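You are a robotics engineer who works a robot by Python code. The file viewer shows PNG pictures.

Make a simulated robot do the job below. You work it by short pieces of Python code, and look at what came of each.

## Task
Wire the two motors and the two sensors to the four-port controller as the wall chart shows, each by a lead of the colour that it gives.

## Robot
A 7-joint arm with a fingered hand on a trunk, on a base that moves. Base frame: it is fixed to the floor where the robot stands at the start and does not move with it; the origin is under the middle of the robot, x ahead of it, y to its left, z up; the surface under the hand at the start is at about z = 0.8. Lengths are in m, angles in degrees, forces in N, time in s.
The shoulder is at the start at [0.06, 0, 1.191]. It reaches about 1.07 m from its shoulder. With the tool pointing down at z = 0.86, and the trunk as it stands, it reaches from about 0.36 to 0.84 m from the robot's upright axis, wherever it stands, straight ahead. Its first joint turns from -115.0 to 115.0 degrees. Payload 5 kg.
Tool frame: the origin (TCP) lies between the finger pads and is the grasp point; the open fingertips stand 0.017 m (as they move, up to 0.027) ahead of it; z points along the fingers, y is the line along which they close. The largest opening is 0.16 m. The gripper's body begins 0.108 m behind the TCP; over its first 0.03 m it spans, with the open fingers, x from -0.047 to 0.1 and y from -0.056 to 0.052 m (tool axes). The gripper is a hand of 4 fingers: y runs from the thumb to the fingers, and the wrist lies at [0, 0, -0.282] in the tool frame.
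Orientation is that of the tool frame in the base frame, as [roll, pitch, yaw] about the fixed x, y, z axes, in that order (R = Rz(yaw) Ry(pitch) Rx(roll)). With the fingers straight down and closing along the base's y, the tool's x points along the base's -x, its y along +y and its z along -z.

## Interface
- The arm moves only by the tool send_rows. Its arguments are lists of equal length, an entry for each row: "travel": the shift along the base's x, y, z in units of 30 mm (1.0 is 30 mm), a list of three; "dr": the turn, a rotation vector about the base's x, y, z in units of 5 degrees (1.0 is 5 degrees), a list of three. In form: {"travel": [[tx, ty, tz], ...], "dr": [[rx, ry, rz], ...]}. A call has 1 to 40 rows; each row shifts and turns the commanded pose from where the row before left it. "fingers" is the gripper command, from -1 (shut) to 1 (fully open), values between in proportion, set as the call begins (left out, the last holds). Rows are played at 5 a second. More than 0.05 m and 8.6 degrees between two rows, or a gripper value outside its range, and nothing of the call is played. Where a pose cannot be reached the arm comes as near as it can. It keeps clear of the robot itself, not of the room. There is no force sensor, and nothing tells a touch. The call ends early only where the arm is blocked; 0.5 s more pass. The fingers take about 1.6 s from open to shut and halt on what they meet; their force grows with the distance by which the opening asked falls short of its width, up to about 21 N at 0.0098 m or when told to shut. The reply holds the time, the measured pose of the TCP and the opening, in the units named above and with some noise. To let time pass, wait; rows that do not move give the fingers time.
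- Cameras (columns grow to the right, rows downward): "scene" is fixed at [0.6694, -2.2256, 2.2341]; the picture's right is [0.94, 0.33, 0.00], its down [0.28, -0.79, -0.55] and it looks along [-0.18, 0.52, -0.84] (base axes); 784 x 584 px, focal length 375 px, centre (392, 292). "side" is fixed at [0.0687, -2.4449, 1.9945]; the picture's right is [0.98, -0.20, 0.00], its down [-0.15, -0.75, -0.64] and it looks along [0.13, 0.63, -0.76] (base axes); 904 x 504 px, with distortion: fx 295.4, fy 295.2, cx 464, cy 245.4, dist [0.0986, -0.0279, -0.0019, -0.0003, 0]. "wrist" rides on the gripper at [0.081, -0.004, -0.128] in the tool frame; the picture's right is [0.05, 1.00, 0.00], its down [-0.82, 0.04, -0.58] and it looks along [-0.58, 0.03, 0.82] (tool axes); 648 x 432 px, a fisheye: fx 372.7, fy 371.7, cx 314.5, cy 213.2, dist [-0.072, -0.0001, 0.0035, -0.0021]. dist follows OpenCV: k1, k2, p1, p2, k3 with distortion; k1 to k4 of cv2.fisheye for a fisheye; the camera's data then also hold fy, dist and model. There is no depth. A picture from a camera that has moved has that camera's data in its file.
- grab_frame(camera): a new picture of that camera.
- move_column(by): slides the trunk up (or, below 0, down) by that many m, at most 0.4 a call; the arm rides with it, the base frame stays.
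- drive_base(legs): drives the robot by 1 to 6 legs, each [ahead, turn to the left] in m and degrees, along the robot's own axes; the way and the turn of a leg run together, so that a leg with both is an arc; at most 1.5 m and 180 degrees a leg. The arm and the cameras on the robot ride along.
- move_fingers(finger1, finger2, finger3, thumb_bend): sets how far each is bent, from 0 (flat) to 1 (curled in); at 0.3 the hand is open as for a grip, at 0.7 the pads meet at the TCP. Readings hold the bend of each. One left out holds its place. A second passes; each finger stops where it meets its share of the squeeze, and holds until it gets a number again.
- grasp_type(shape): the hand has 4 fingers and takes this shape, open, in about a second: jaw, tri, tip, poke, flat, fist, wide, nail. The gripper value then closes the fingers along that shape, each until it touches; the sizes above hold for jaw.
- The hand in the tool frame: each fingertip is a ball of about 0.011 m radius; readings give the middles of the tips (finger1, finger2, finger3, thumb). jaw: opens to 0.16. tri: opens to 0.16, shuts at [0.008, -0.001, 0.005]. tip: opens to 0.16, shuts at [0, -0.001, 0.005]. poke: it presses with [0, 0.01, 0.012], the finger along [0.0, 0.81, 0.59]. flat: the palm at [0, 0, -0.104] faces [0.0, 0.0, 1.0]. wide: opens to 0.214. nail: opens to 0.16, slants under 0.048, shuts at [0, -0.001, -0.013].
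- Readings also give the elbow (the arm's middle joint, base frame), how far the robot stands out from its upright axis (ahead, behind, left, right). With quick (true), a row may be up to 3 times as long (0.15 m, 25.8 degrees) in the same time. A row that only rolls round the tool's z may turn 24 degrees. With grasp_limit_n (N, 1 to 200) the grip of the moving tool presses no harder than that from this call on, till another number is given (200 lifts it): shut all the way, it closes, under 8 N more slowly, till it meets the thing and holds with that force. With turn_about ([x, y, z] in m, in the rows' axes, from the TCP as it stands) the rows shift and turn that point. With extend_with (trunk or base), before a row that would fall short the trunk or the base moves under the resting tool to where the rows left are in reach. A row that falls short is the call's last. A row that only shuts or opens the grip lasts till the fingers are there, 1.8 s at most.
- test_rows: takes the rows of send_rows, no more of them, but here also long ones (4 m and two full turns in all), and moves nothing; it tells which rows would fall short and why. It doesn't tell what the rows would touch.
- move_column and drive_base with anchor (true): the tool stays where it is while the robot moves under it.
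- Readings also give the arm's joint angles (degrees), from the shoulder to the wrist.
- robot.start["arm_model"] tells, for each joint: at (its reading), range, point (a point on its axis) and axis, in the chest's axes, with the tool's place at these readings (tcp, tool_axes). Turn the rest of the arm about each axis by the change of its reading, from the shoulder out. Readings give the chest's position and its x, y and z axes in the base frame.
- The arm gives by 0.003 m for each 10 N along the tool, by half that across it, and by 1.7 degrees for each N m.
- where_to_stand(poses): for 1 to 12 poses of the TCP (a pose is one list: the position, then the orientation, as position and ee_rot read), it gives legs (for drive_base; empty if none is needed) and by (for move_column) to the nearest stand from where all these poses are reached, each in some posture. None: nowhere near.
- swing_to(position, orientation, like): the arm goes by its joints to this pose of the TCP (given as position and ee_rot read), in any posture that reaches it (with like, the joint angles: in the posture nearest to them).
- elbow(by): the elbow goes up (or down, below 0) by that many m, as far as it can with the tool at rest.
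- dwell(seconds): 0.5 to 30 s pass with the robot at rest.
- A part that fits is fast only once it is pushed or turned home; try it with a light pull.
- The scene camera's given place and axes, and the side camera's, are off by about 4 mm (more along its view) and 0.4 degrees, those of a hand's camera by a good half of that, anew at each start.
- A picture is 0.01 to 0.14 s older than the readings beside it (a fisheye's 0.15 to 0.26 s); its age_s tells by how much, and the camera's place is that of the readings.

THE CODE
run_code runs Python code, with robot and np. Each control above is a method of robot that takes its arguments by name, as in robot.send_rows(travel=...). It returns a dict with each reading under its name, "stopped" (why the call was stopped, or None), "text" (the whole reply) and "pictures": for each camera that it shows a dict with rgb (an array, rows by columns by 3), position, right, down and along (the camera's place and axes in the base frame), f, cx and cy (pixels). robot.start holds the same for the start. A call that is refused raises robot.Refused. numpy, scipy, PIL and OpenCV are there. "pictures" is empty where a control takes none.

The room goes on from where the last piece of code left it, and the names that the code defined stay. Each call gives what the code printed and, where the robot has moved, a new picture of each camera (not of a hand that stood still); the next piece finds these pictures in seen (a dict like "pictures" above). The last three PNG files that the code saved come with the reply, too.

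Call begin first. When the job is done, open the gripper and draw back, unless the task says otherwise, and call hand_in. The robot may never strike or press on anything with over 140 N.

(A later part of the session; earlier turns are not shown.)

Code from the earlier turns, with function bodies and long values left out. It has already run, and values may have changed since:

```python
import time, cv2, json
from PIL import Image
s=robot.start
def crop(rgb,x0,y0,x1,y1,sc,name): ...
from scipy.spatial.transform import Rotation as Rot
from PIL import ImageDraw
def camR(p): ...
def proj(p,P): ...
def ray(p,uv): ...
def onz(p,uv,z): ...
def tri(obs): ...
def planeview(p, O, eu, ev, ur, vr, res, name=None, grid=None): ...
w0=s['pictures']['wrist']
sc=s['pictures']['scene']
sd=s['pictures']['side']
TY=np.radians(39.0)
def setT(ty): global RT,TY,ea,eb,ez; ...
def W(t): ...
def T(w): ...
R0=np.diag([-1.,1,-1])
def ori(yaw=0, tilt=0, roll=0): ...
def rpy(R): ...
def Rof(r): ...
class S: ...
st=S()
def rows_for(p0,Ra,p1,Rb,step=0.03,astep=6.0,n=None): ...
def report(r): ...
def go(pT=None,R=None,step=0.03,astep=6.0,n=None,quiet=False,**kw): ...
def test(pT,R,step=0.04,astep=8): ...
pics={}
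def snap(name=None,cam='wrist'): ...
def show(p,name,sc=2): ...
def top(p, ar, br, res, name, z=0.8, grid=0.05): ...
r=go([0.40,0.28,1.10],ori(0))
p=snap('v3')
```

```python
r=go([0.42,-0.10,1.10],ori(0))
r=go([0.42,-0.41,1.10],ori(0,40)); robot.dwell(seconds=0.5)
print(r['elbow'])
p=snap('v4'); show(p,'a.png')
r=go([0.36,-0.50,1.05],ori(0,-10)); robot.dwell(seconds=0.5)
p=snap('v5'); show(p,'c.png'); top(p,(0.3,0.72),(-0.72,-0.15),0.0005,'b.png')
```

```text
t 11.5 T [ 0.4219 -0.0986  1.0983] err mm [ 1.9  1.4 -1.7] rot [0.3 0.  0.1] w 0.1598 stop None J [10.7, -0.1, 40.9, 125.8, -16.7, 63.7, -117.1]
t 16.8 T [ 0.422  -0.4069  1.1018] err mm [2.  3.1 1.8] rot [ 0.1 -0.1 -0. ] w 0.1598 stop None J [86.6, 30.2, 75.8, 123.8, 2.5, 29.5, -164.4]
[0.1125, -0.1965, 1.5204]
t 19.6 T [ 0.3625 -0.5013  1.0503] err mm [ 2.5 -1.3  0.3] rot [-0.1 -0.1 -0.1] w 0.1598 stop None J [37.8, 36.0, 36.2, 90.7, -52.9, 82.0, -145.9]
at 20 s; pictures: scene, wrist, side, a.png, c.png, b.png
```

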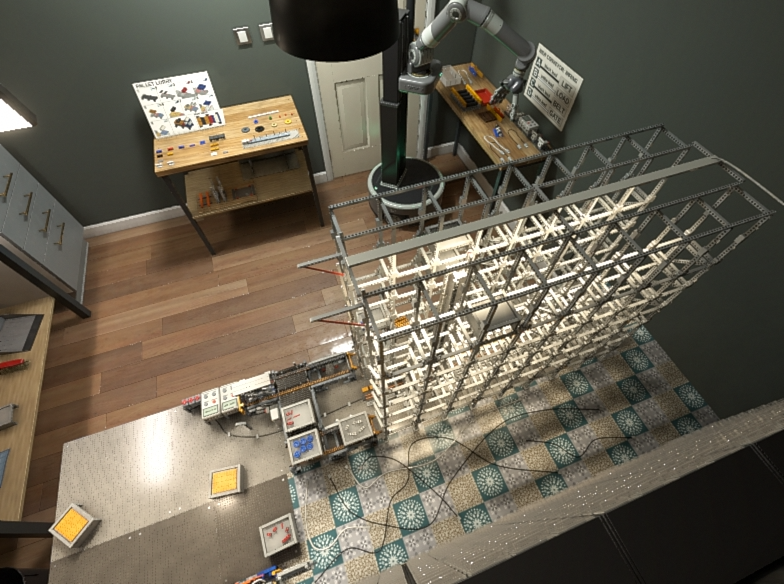

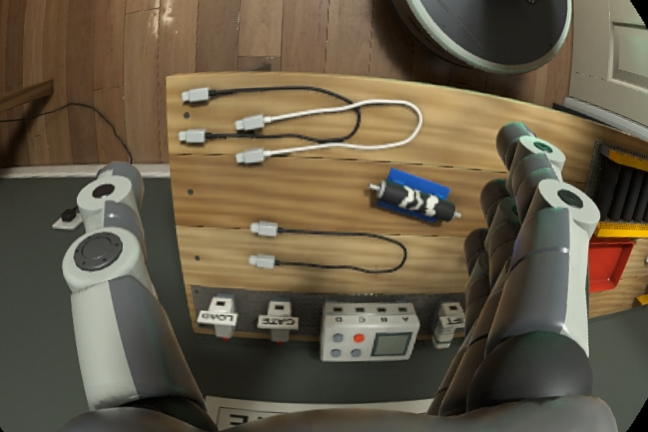

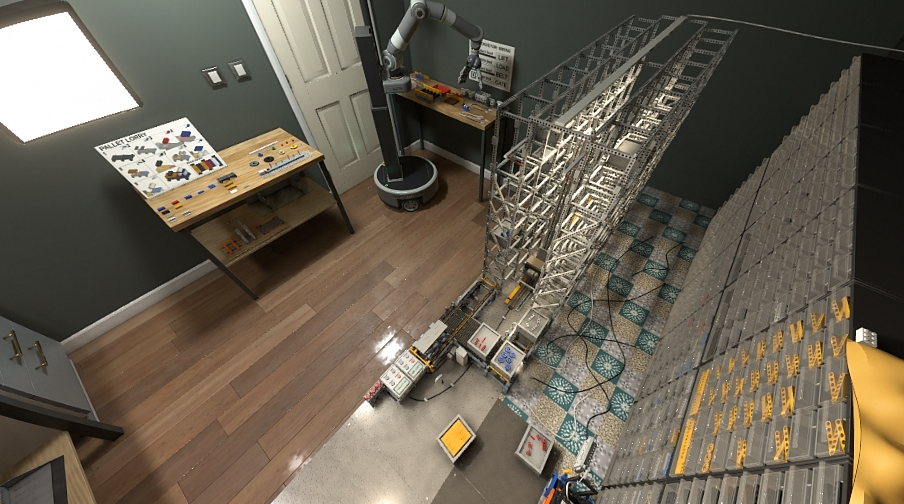

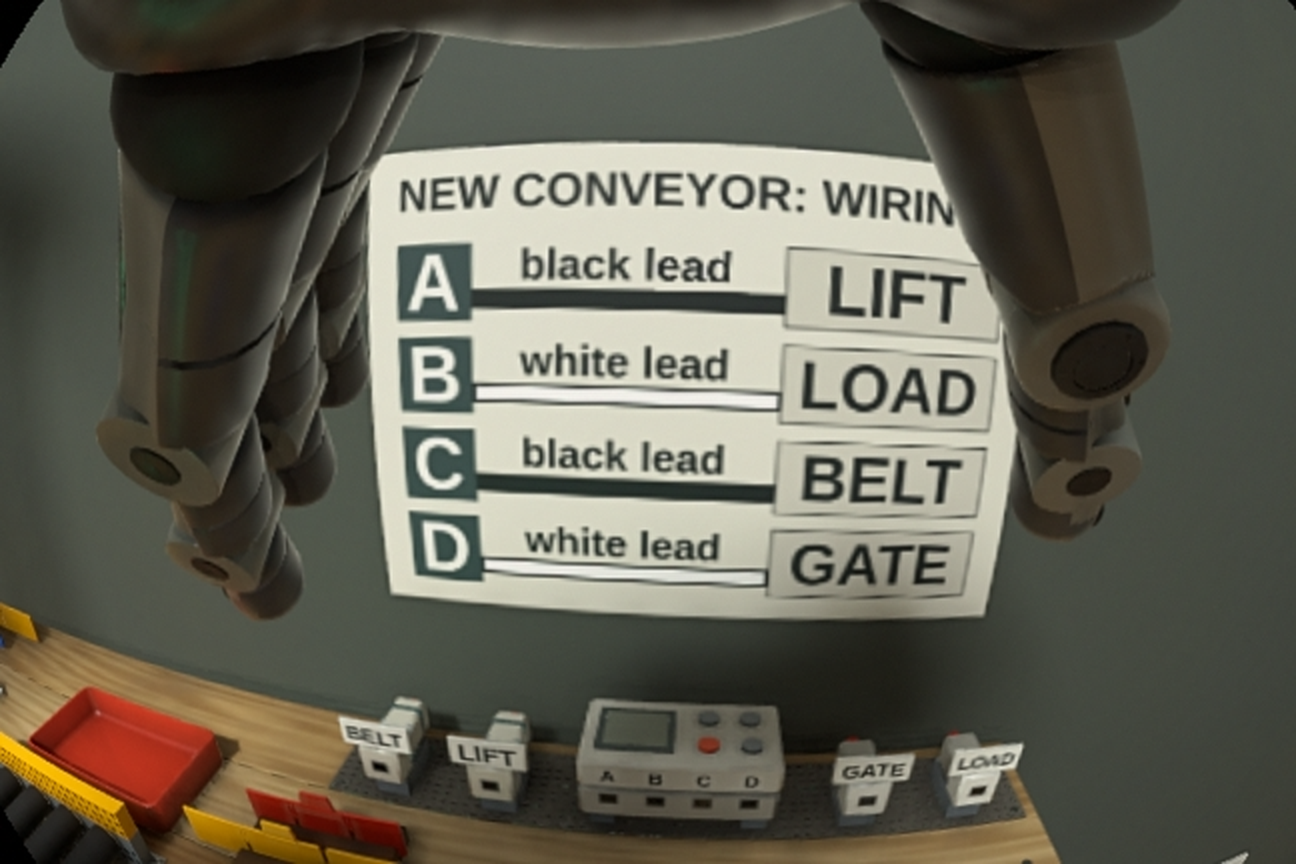

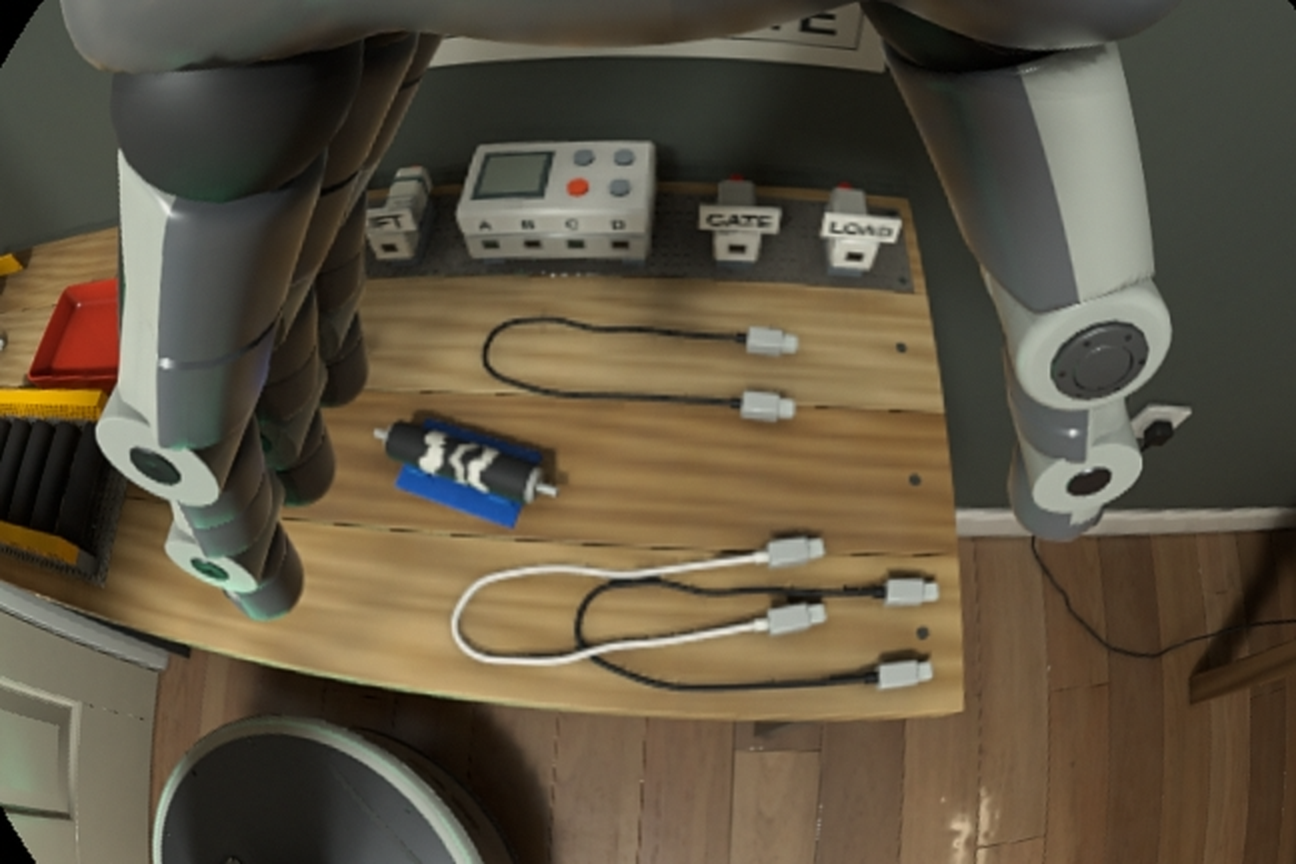

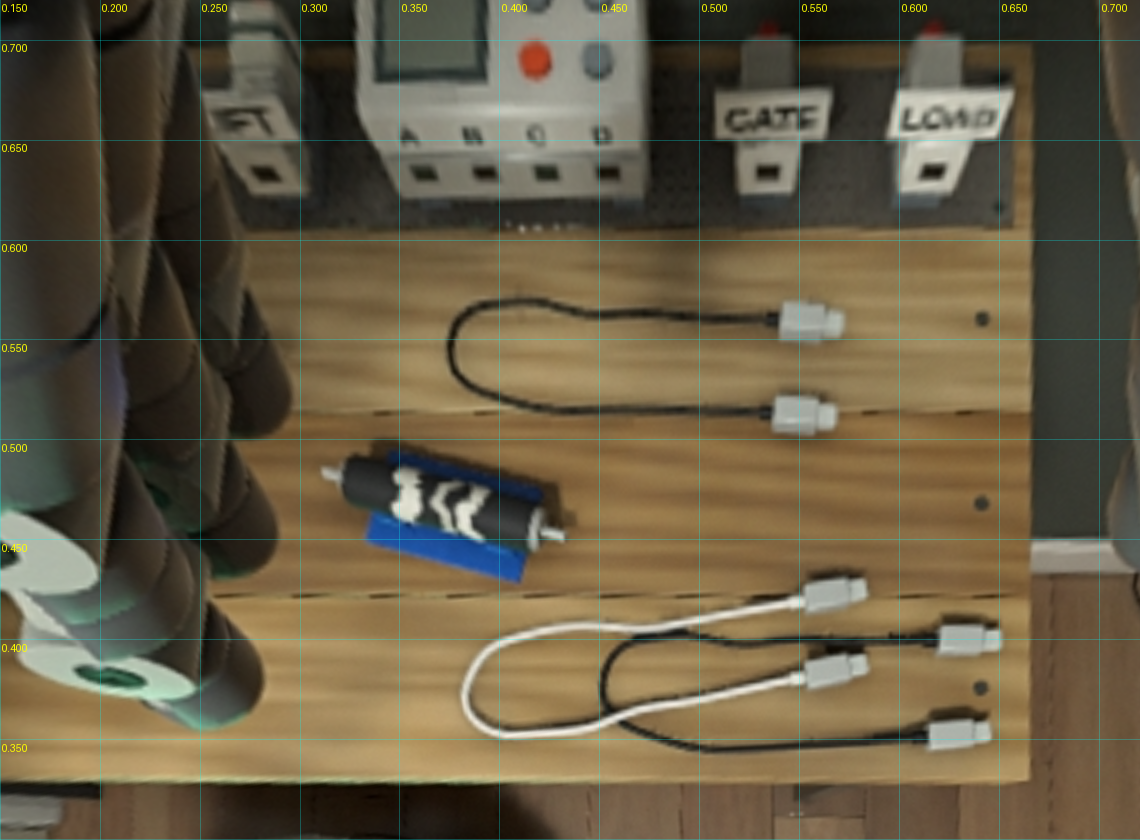

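```python
sc=seen['scene']; sd=seen['side']
crop(sc['rgb'],290,100,590,450,3,'a.png'); crop(sd['rgb'],340,0,640,330,3,'b.png')
print('rack top corner',tri([(sc,(331,208)),(sd,(497,110))]))
for uv in [(487,280),(535,310)]:
    P=onz(sd,uv,0); print(P,T(P))
P=onz(sd,(481,200),0); print('leg',P,T(P))
```

```text
rack top corner (array([ 0.32074269, -1.66300075,  1.60366217]), [array([0.4, 1.3]), array([-0.6, -1. ])])
[ 0.51570738 -1.19319333  0.        ] [-0.36538847 -1.2474597   0.        ]
[ 7.96248340e-01 -1.51904737e+00  2.22044605e-16] [-3.57685456e-01 -1.67737219e+00  2.22044605e-16]
leg [ 0.69802315 -0.2473285   0.        ] [ 0.37907322 -0.63616917  0.        ]
at 20 s; pictures: a.png, b.png
```

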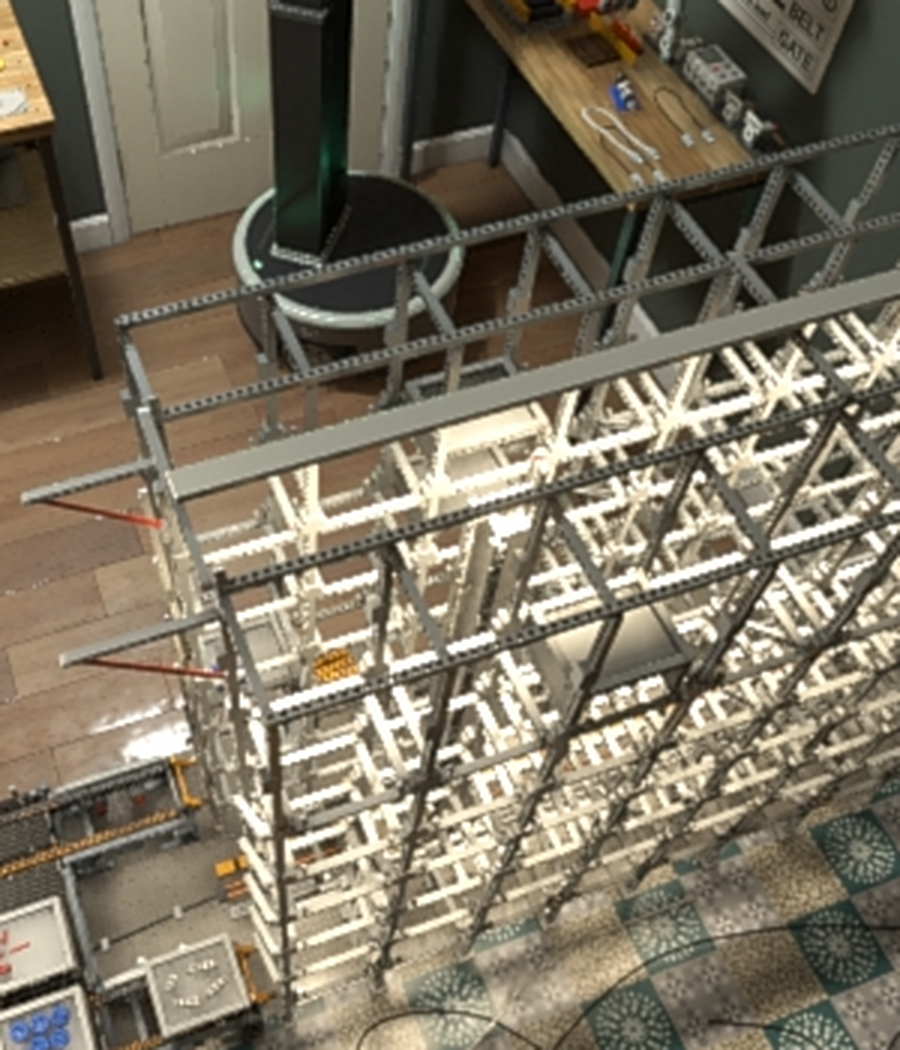

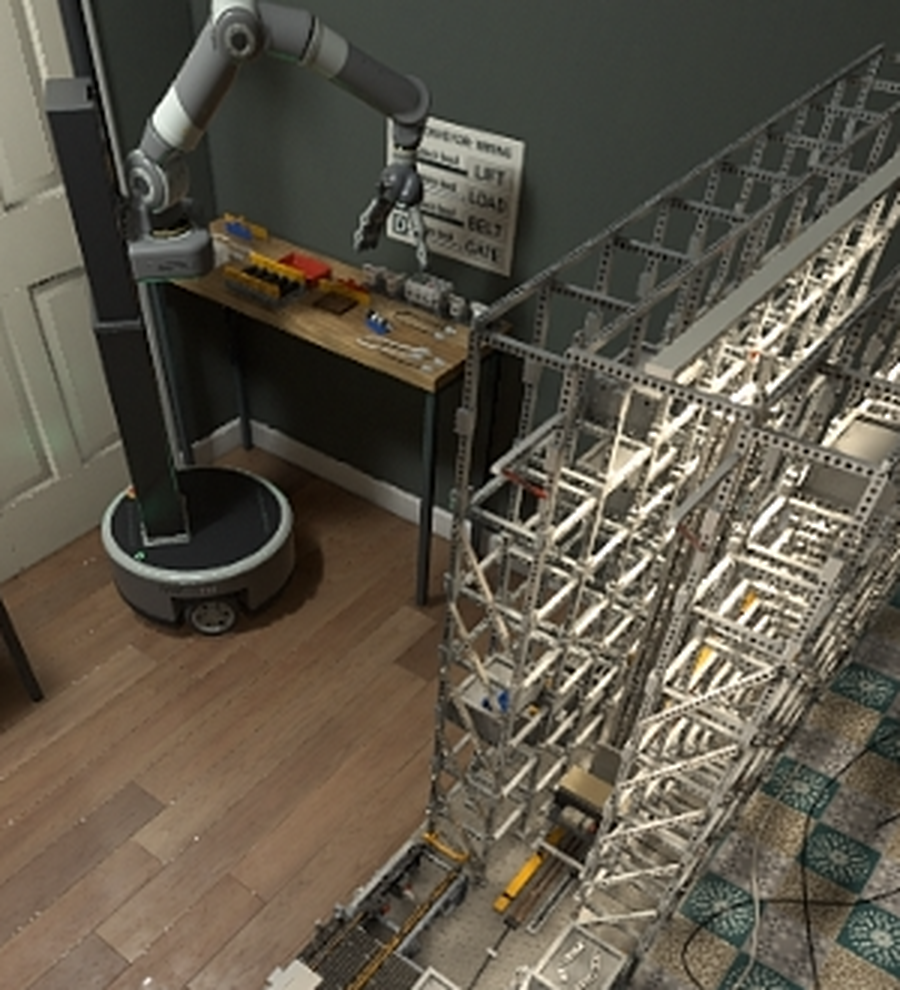

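```python
r=go(T([0.47,-0.05,1.12]),R0)
r=robot.drive_base(legs=[[0,-52.0],[0.32,0],[0,91.7]])
print(r['text'])
st.p=np.array(r['position']); st.R=Rof(r); print(T(st.p), T(list(r['robot x, y, heading'][:2])+[0]))
```

```text
t 22.0 T [ 0.3305 -0.3395  1.1209] err mm [ 0.8 -0.8  0.9] rot [-0.3 -0.2 -0.2] w 0.1598 stop None J [46.7, 3.4, 41.1, 119.1, -21.5, 68.2, -112.6]
clock: 30.3
position: [0.588, 0.0231, 1.1204]
ee_rot: [-179.9, 0.0, -139.4]
grip_width: 0.1598
shape: jaw
bend: [0.3, 0.3, 0.3, 0.3]
fingertips: [[0.0305, 0.09, 0.0055], [-0.0002, 0.0903, 0.0055], [-0.0293, 0.0899, 0.006], [-0.0003, -0.0921, 0.0039]]
joint angles: [46.6, 3.7, 41.0, 119.0, -21.6, 68.3, -112.8]
elbow: [0.301, -0.1902, 1.5772]
trunk travel left (down, up): [-0.8, 0.19]
robot x, y, heading: [0.1982, -0.2406, 40.7]
stands out: [0.53, 0.302, 0.345, 0.345]
chest position: [0.1954, -0.2455, 1.1913]
chest axes: [[0.7581, 0.6521, -0.0001], [-0.6521, 0.7581, 0.0001], [0.0001, 0.0, 1.0]]
[ 0.46716247 -0.35782235  1.1204    ] [-0.00119255 -0.31172131  0.        ]
at 30 s; pictures: scene, wrist, side
```

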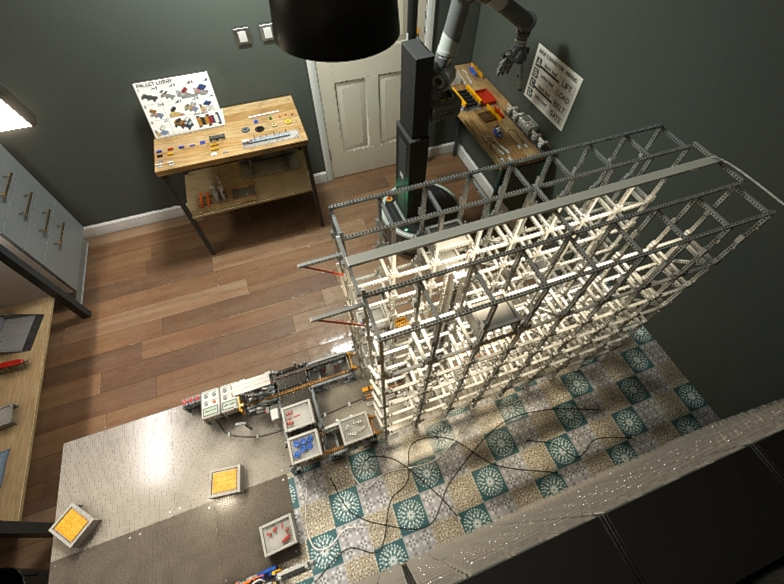

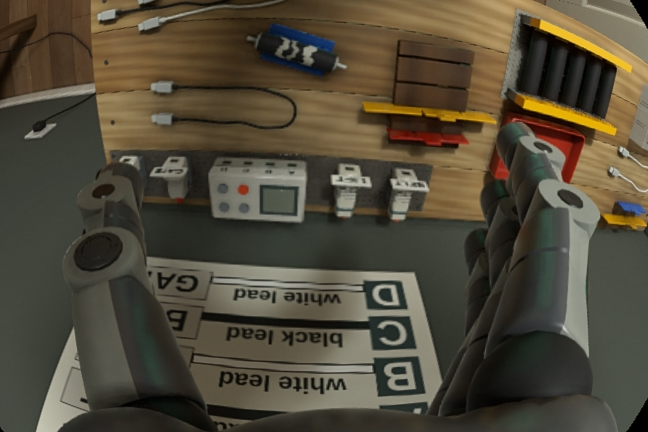

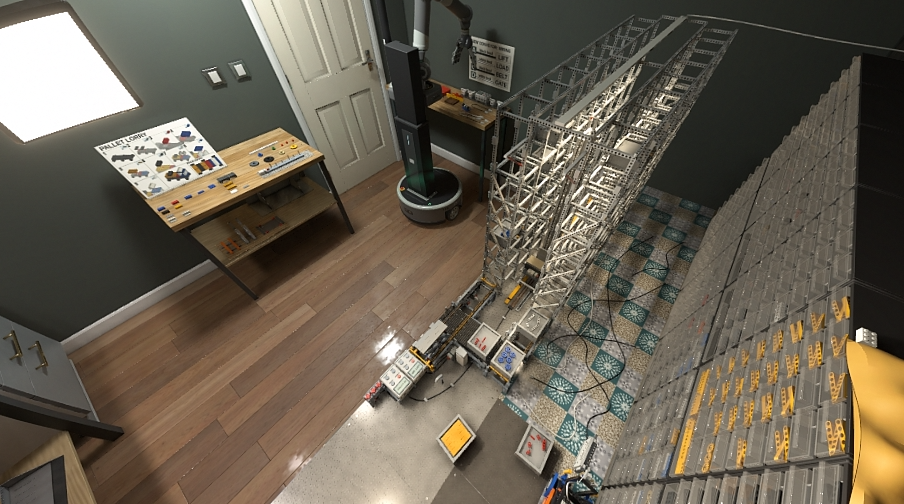

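```python
r=go([0.45,-0.40,1.05],ori(0))
def hold(f=None,n=1,**kw):
    a=dict(travel=[[0,0,0]]*n,dr=[[0,0,0]]*n); a.update(kw)
    if f is not None: a['fingers']=f
    r=robot.send_rows(**a); st.last=r; return r
def fr(r): print('w',r['grip_width'],'bend',r['bend'],'tips',r['fingertips'],r['stopped'])
ims=[]
for shp in ['tip','nail']:
    r=robot.grasp_type(shape=shp); print(shp); fr(r)
    for f in [0,-0.5,-0.7,-0.83,-1]:
        r=hold(f,3); print(f,end=' '); fr(r)
        if f in(-0.5,-0.83):
            p=snap(shp+str(f)); ims.append(np.asarray(p['rgb'])[::-1,::-1])
Image.fromarray(np.vstack([np.hstack(ims[:2]),np.hstack(ims[2:])])).save('a.png')
r=hold(-0.83,3)
crop(snap(cam='side')['rgb'],430,20,500,100,12,'b.png')
crop(snap(cam='scene')['rgb'],470,40,560,140,10,'c.png')
```

```text
t 31.4 T [ 0.4483 -0.3969  1.0516] err mm [-1.7  3.1  1.6] rot [ 0.1  0.2 -0.2] w 0.1598 stop None J [48.1, 8.9, 37.3, 125.6, -22.0, 55.7, -110.0]
tip
w 0.1598 bend [0.02, 0.3, 0.02, 0.28] tips [[0.0303, 0.1243, -0.0145], [-0.0002, 0.0903, 0.0055], [-0.0301, 0.1241, -0.0132], [0.0, -0.0933, 0.0035]] None
0 w 0.08 bend [0.02, 0.5, 0.02, 0.5] tips [[0.0295, 0.1245, -0.0155], [-0.0001, 0.0504, 0.0062], [-0.0295, 0.1246, -0.0158], [-0.0001, -0.0527, 0.004]] None
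-0.5 w 0.0402 bend [0.02, 0.6, 0.02, 0.6] tips [[0.03, 0.1241, -0.0144], [-0.0001, 0.0296, 0.0066], [-0.0302, 0.1233, -0.0149], [0.0002, -0.0325, 0.0033]] None
-0.7 w 0.0223 bend [0.02, 0.64, 0.02, 0.65] tips [[0.0301, 0.1247, -0.015], [-0.0004, 0.0222, 0.0055], [-0.03, 0.1247, -0.0145], [0.0, -0.0246, 0.0045]] None
-0.83 w 0.0134 bend [0.03, 0.67, 0.03, 0.66] tips [[0.0296, 0.121, -0.0121], [0.0, 0.0174, 0.0065], [-0.0304, 0.1216, -0.0113], [0.0003, -0.0191, 0.0035]] None
-1 w 0.0 bend [0.13, 0.71, 0.13, 0.7] tips [[0.0295, 0.1108, -0.0033], [-0.0004, 0.0071, 0.0061], [-0.0299, 0.1111, -0.0039], [-0.0006, -0.011, 0.0046]] None
nail
w 0.159 bend [0.03, 0.34, 0.03, 0.32] tips [[0.0291, 0.1229, -0.0124], [-0.001, 0.083, 0.0089], [-0.0296, 0.1233, -0.0136], [0.0002, -0.0865, 0.0071]] None
0 w 0.0801 bend [0.02, 0.5, 0.02, 0.5] tips [[0.0303, 0.1243, -0.0148], [-0.0005, 0.0497, 0.006], [-0.0301, 0.1237, -0.0153], [0.0005, -0.0526, 0.0044]] None
-0.5 w 0.0393 bend [0.03, 0.65, 0.03, 0.5] tips [[0.0301, 0.1221, -0.0118], [-0.0004, 0.0297, -0.0121], [-0.0297, 0.122, -0.0117], [-0.0004, -0.0332, -0.0142]] None
-0.7 w 0.0231 bend [0.01, 0.7, 0.01, 0.54] tips [[0.0303, 0.1246, -0.014], [0.0007, 0.0222, -0.012], [-0.0306, 0.124, -0.0142], [0.0001, -0.0236, -0.0138]] None
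-0.83 w 0.0135 bend [0.02, 0.72, 0.02, 0.57] tips [[0.0298, 0.1237, -0.0129], [0.0006, 0.0176, -0.0121], [-0.0304, 0.1232, -0.0129], [-0.0001, -0.0198, -0.0138]] None
-1 w 0.0 bend [0.14, 0.76, 0.14, 0.86] tips [[0.0293, 0.1098, -0.0041], [-0.0002, 0.0068, -0.0135], [-0.0299, 0.1095, -0.0047], [-0.0004, -0.0103, -0.0147]] None
at 53 s; pictures: scene, wrist, side, a.png, b.png, c.png
```

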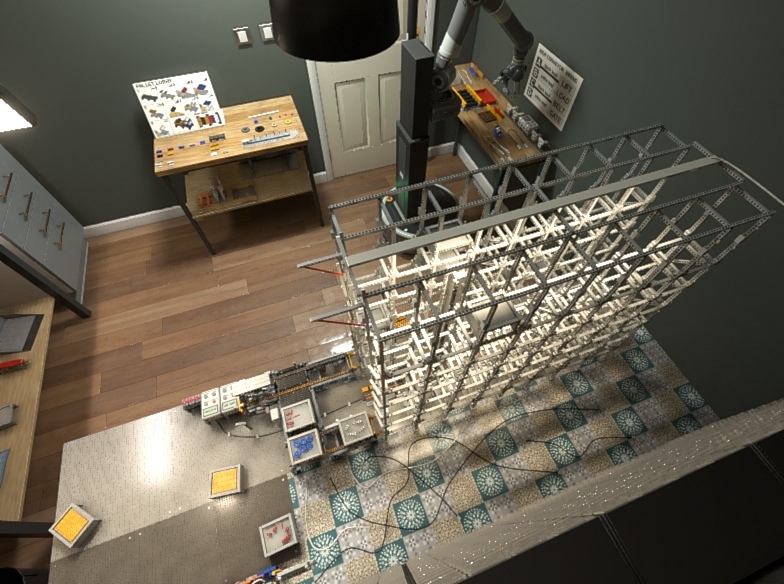

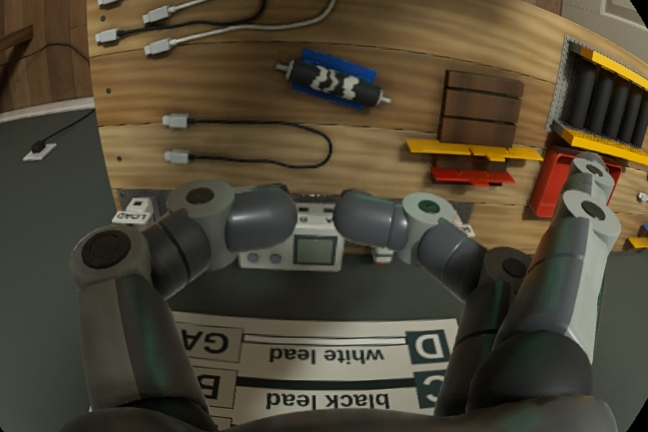

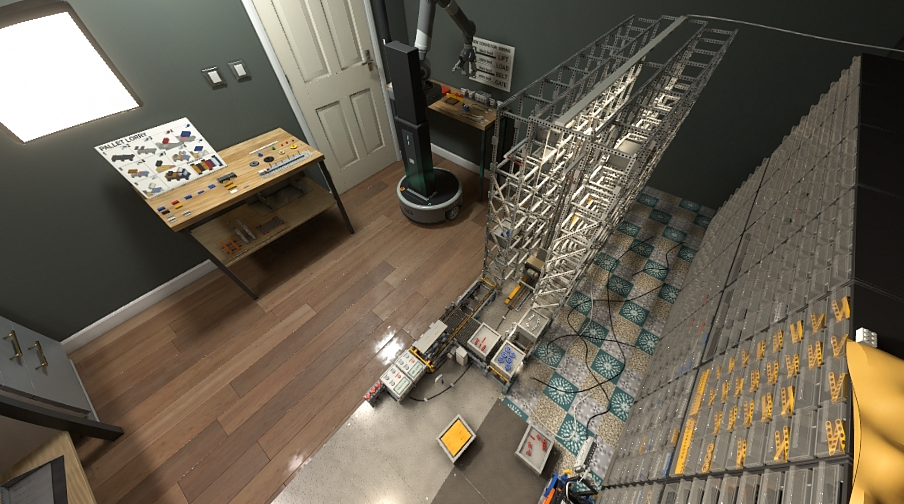

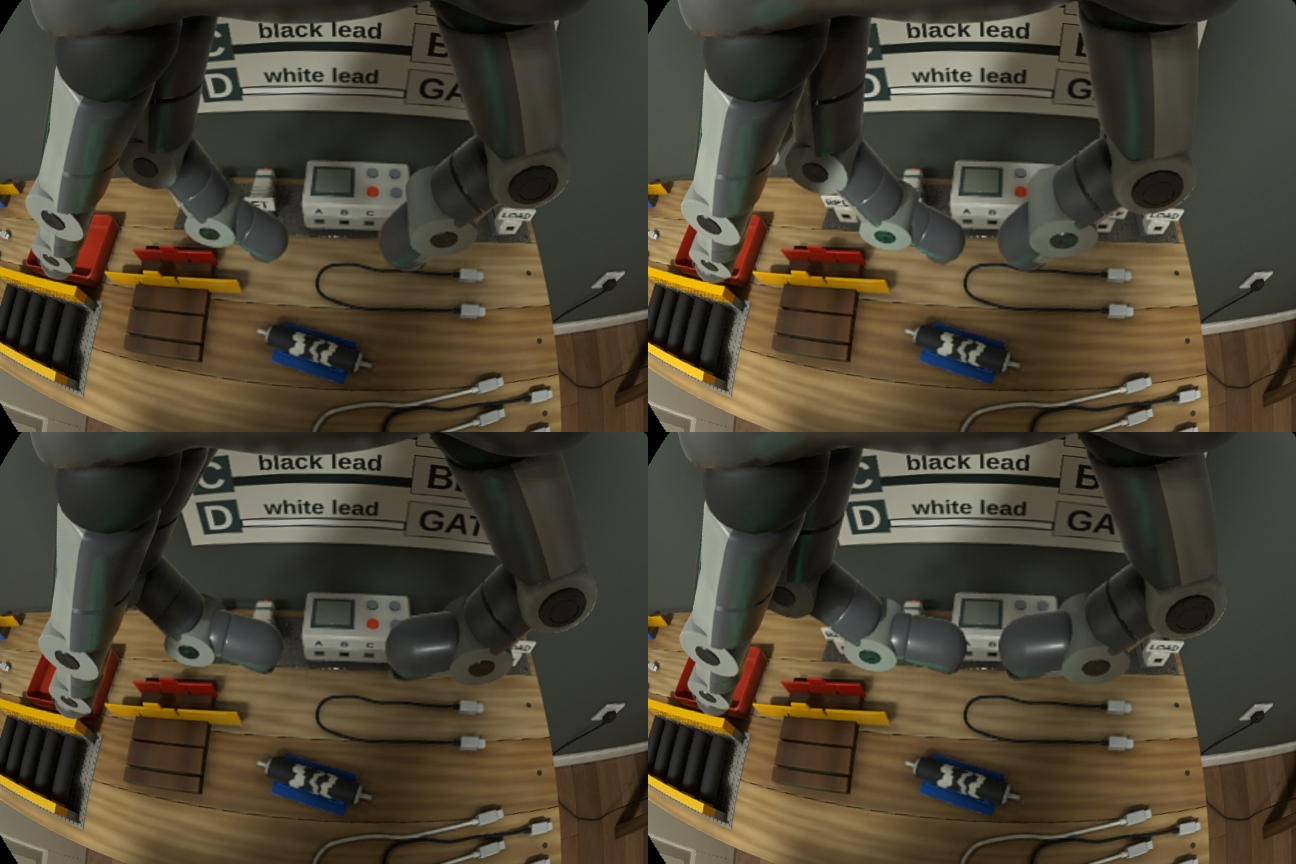

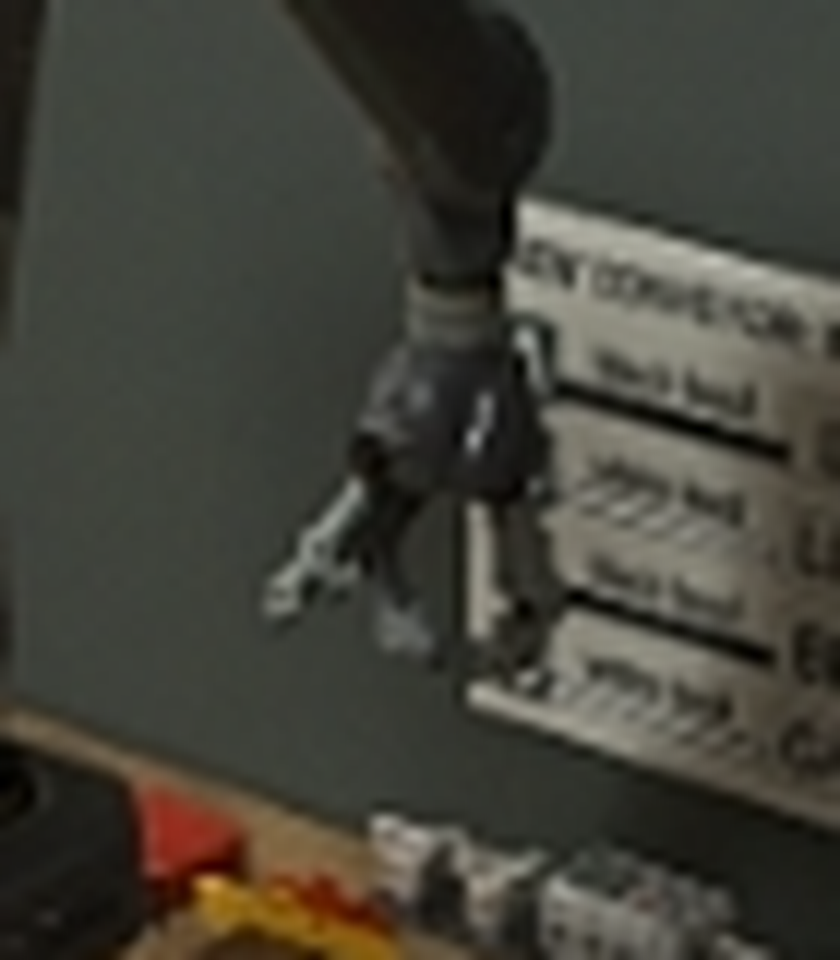

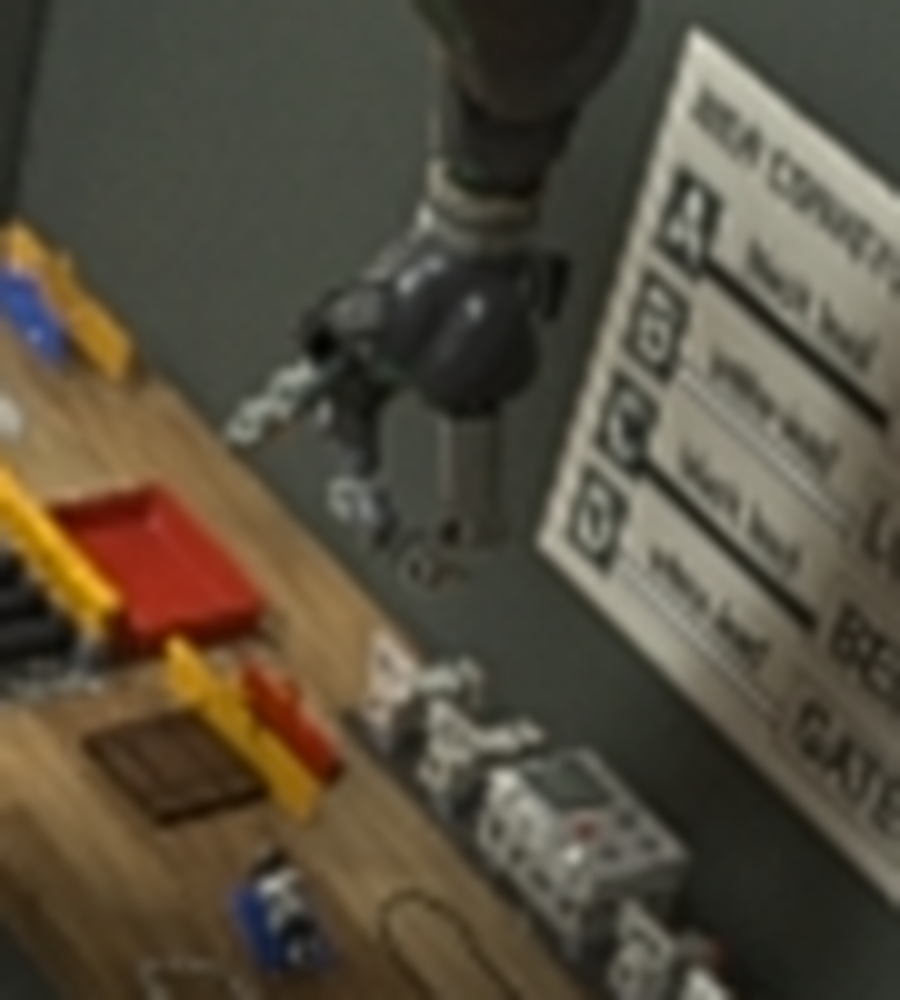

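```python
r=robot.grasp_type(shape='tip'); r=hold(1,2)
def snapN(name=None,n=4):
    ps=[];rs=[]
    for i in range(n):
        r=robot.grab_frame(camera='wrist'); ps.append(r['pictures']['wrist']); rs.append(r)
    p=dict(ps[0]); p['rgb']=np.clip(np.mean([q['rgb'].astype(float) for q in ps],0)+0.5,0,255).astype(np.uint8)
    p['position']=np.mean([q['position'] for q in ps],0)
    Rm=Rot.from_matrix([camR(q) for q in ps]).mean().as_matrix(); p['right'],p['down'],p['along']=Rm
    p['sd']=np.std([q['position'] for q in ps],0)
    if 'position' in rs[0]:
        p['tcp']=np.mean([q['position'] for q in rs],0); p['Rt']=Rot.from_matrix([Rof(q) for q in rs]).mean().as_matrix()
    if name: pics[name]=p
    return p
r=go([0.53,-0.42,0.90],ori(0,30))
for i in range(4):
    r=robot.dwell(seconds=0.5); report(r)
r=robot.grab_frame(camera='wrist'); print(r.keys()); print(r['text'])
p=snapN('c1'); print(p['sd']); show(p,'a.png')
crop(p['rgb'][::-1,::-1],200,180,480,360,4.5,'b.png')
```

```text
t 56.2 T [ 0.529  -0.4192  0.8989] err mm [-1.   0.8 -1.1] rot [ 0.2 -0.  -0.1] w 0.1594 stop None J [26.4, 28.1, 8.4, 138.1, -17.3, -17.7, -82.1]
t 56.7 T [ 0.5292 -0.42    0.9   ] err mm [-0.8 -0.   0. ] rot [ 0.2 -0.  -0.1] w 0.1594 stop None J [26.3, 28.1, 8.2, 138.1, -17.2, -17.9, -82.1]
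t 57.2 T [ 0.5293 -0.4199  0.8999] err mm [-0.7  0.1 -0.1] rot [ 0.1 -0.  -0.1] w 0.1594 stop None J [26.3, 28.1, 8.2, 138.1, -17.2, -17.9, -82.2]
t 57.7 T [ 0.5292 -0.4199  0.8999] err mm [-0.8  0.1 -0.1] rot [ 0.2 -0.  -0.1] w 0.1594 stop None J [26.3, 28.1, 8.2, 138.1, -17.2, -17.9, -82.2]
t 58.2 T [ 0.5292 -0.4199  0.8999] err mm [-0.8  0.1 -0.1] rot [ 0.2 -0.  -0.1] w 0.1594 stop None J [26.3, 28.1, 8.2, 138.1, -17.2, -17.9, -82.2]
dict_keys(['stopped', 'text', 'taken', 'pictures'])
taken
[0. 0. 0.]
at 58 s; pictures: scene, wrist, side, a.png, b.png
```

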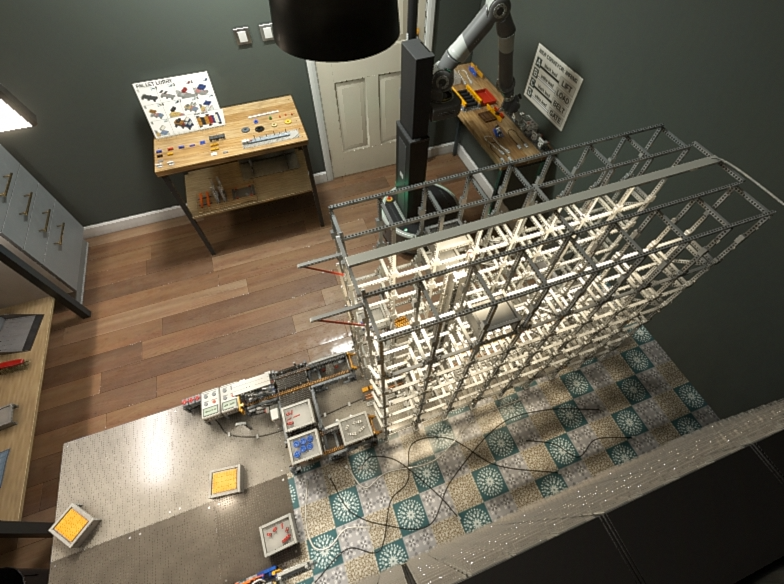

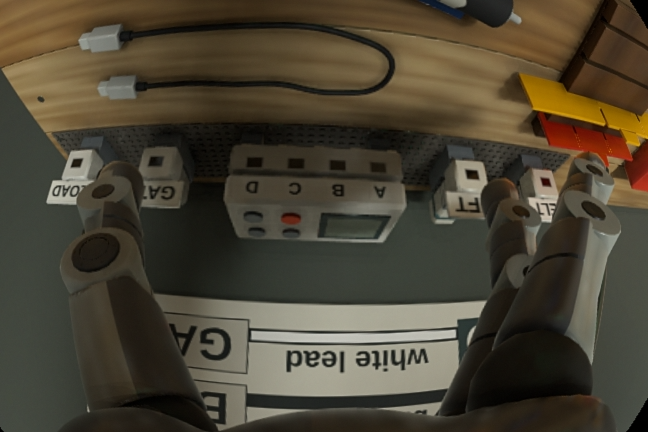

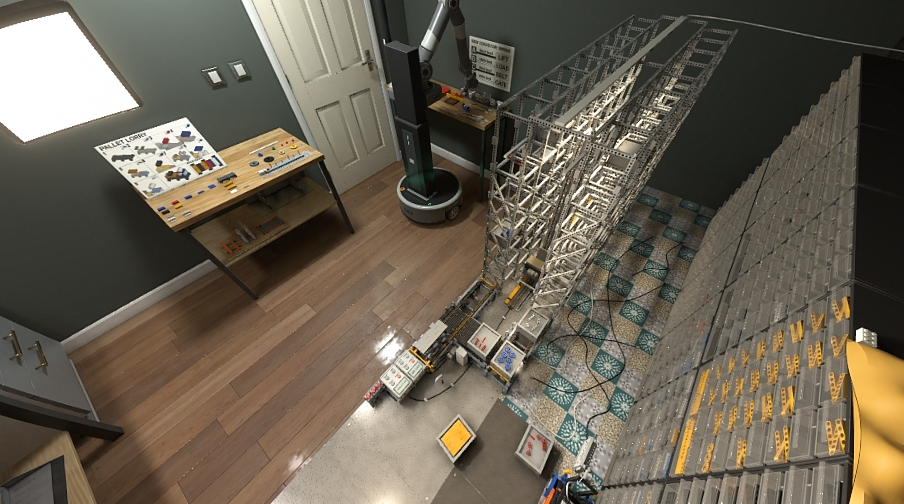

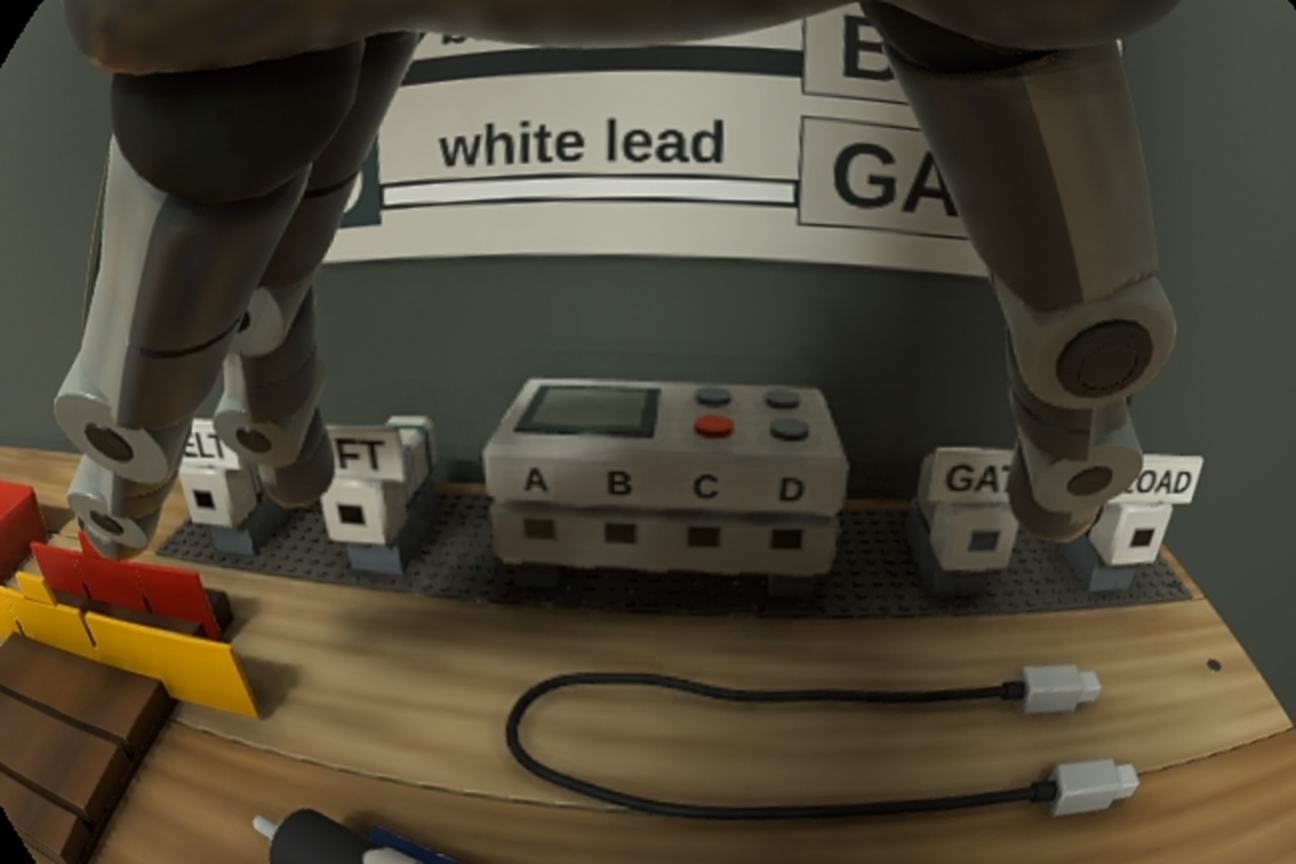

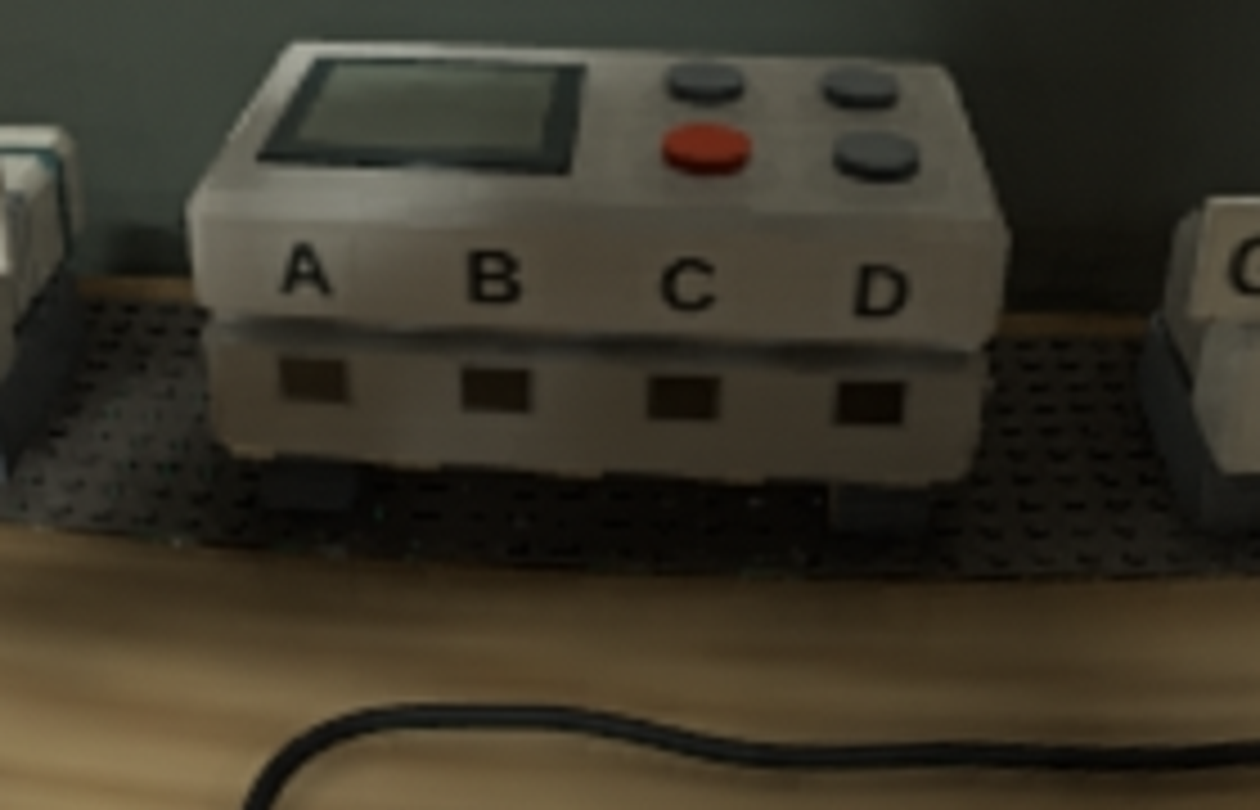

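```python
r=go([0.50,-0.42,0.98],ori(0,10))
r=robot.drive_base(legs=[[-0.08,0]]); print(r['robot x, y, heading'],r['position'],r['stopped'])
st.p=np.array(r['position']); st.R=Rof(r)
r=robot.move_column(by=-0.08) if T(st.p)[2]>1.02 else r
def settle(name=None,t=0.6):
    r=robot.dwell(seconds=t); st.last=r
    p=robot.grab_frame(camera='wrist')['pictures']['wrist']; p=dict(p)
    p['tcp']=np.array(r['position']); p['Rt']=Rof(r); p['tips']=np.array(r['fingertips']); p['w']=r['grip_width']
    if name: pics[name]=p
    return p
r=go([0.45,-0.42,1.08],ori(0,0))
r=robot.move_column(by=-0.10); st.p=np.array(r['position']); st.R=Rof(r); report(r)
views=[([0.50,-0.42,0.98],(0,0,0)),([0.53,-0.42,0.92],(0,25,0)),([0.50,-0.40,0.95],(-30,15,0)),([0.48,-0.47,0.97],(-50,5,0)),
([0.50,-0.47,0.95],(25,15,0)),([0.50,-0.55,0.93],(0,25,0)),([0.50,-0.27,0.93],(0,25,0)),([0.46,-0.42,1.0],(0,10,18)),([0.46,-0.42,1.0],(0,10,-18)),([0.52,-0.42,0.90],(0,42,0))]
for i,(P,o) in enumerate(views):
    tt=test(P,ori(*o))
    if 'every row is in reach' not in tt: print(i,tt); continue
    go(P,ori(*o)); settle('k%d'%i,1.0)
ims=[pics['k%d'%i]['rgb'][::-1,::-1] for i in range(10) if 'k%d'%i in pics]
while len(ims)%2: ims.append(ims[0]*0)
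Image.fromarray(np.vstack([np.hstack(ims[i:i+2]) for i in range(0,len(ims),2)])).save('a.png')
```

```text
t 59.5 T [ 0.5001 -0.4204  0.9793] err mm [ 0.1 -0.4 -0.7] rot [-0.1 -0.4  0.1] w 0.1594 stop None J [48.4, 19.3, 35.8, 128.0, -27.3, 31.6, -95.9]
[0.1386, -0.2991, 41.0] [0.5923, -0.0576, 0.9805] None
t 62.0 T [ 0.4524 -0.4176  1.0821] err mm [2.4 2.4 2.1] rot [-0.2 -0.   0.2] w 0.1594 stop None J [45.1, 18.7, 37.7, 109.2, -31.9, 66.3, -108.4]
t 63.7 T [ 0.4535 -0.417   0.9827] err mm [0. 0. 0.] rot [-0.  0. -0.] w 0.1594 stop None J [45.8, 18.8, 38.6, 109.1, -32.4, 66.5, -108.1]
t 64.6 T [ 0.4981 -0.4191  0.9795] err mm [-1.9  0.9 -0.5] rot [ 0.2  0.3 -0.2] w 0.1594 stop None J [41.3, 25.8, 36.7, 100.2, -36.7, 70.7, -106.9]
t 67.0 T [ 0.5274 -0.421   0.9199] err mm [-2.6 -1.  -0.1] rot [ 0.4  0.2 -0. ] w 0.1594 stop None J [46.9, 22.1, 36.6, 120.8, -27.3, 21.0, -89.8]
t 69.5 T [ 0.4977 -0.3992  0.9491] err mm [-2.3  0.8 -0.9] rot [ 0.1 -0.  -0.1] w 0.1594 stop None J [27.8, 16.8, 23.7, 116.2, -33.2, 42.4, -59.0]
t 71.7 T [ 0.48   -0.4691  0.9673] err mm [-0.   0.9 -2.7] rot [ 0.3 -0.2 -0.2] w 0.1594 stop None J [33.6, 19.8, 20.1, 106.6, -27.8, 59.9, -62.6]
t 75.9 T [ 0.4989 -0.4706  0.9497] err mm [-1.1 -0.6 -0.3] rot [ 0.1  0.2 -0.1] w 0.1594 stop None J [57.0, 24.4, 40.9, 110.3, -20.6, 46.9, -140.4]
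t 78.5 T [ 0.4986 -0.5495  0.9302] err mm [-1.4  0.5  0.2] rot [ 0.2 -0.  -0.2] w 0.1594 stop None J [61.9, 23.3, 35.9, 116.6, -9.6, 25.7, -123.5]
t 81.9 T [ 0.4975 -0.2711  0.9289] err mm [-2.5 -1.1 -1.1] rot [ 0.1 -0.  -0.4] w 0.1594 stop None J [9.9, 13.2, 16.7, 127.3, -28.5, 19.0, -66.6]
t 84.5 T [ 0.4584 -0.4191  1.003 ] err mm [-1.6  0.9  3. ] rot [ 0.3 -0.1 -0.2] w 0.1594 stop None J [48.0, 14.8, 26.4, 111.6, 0.9, 62.4, -137.0]
t 87.1 T [ 0.4578 -0.4191  0.9994] err mm [-2.2  0.9 -0.6] rot [ 0.5 -0.1 -0.3] w 0.1594 stop None J [24.6, 9.1, 22.7, 118.5, -43.6, 53.7, -87.5]
t 90.0 T [ 0.5166 -0.4204  0.8983] err mm [-3.4 -0.4 -1.7] rot [ 0.   0.3 -0. ] w 0.1594 stop None J [27.0, 18.9, 10.1, 135.2, -26.6, -18.9, -69.4]
at 91 s; pictures: scene, wrist, side
```

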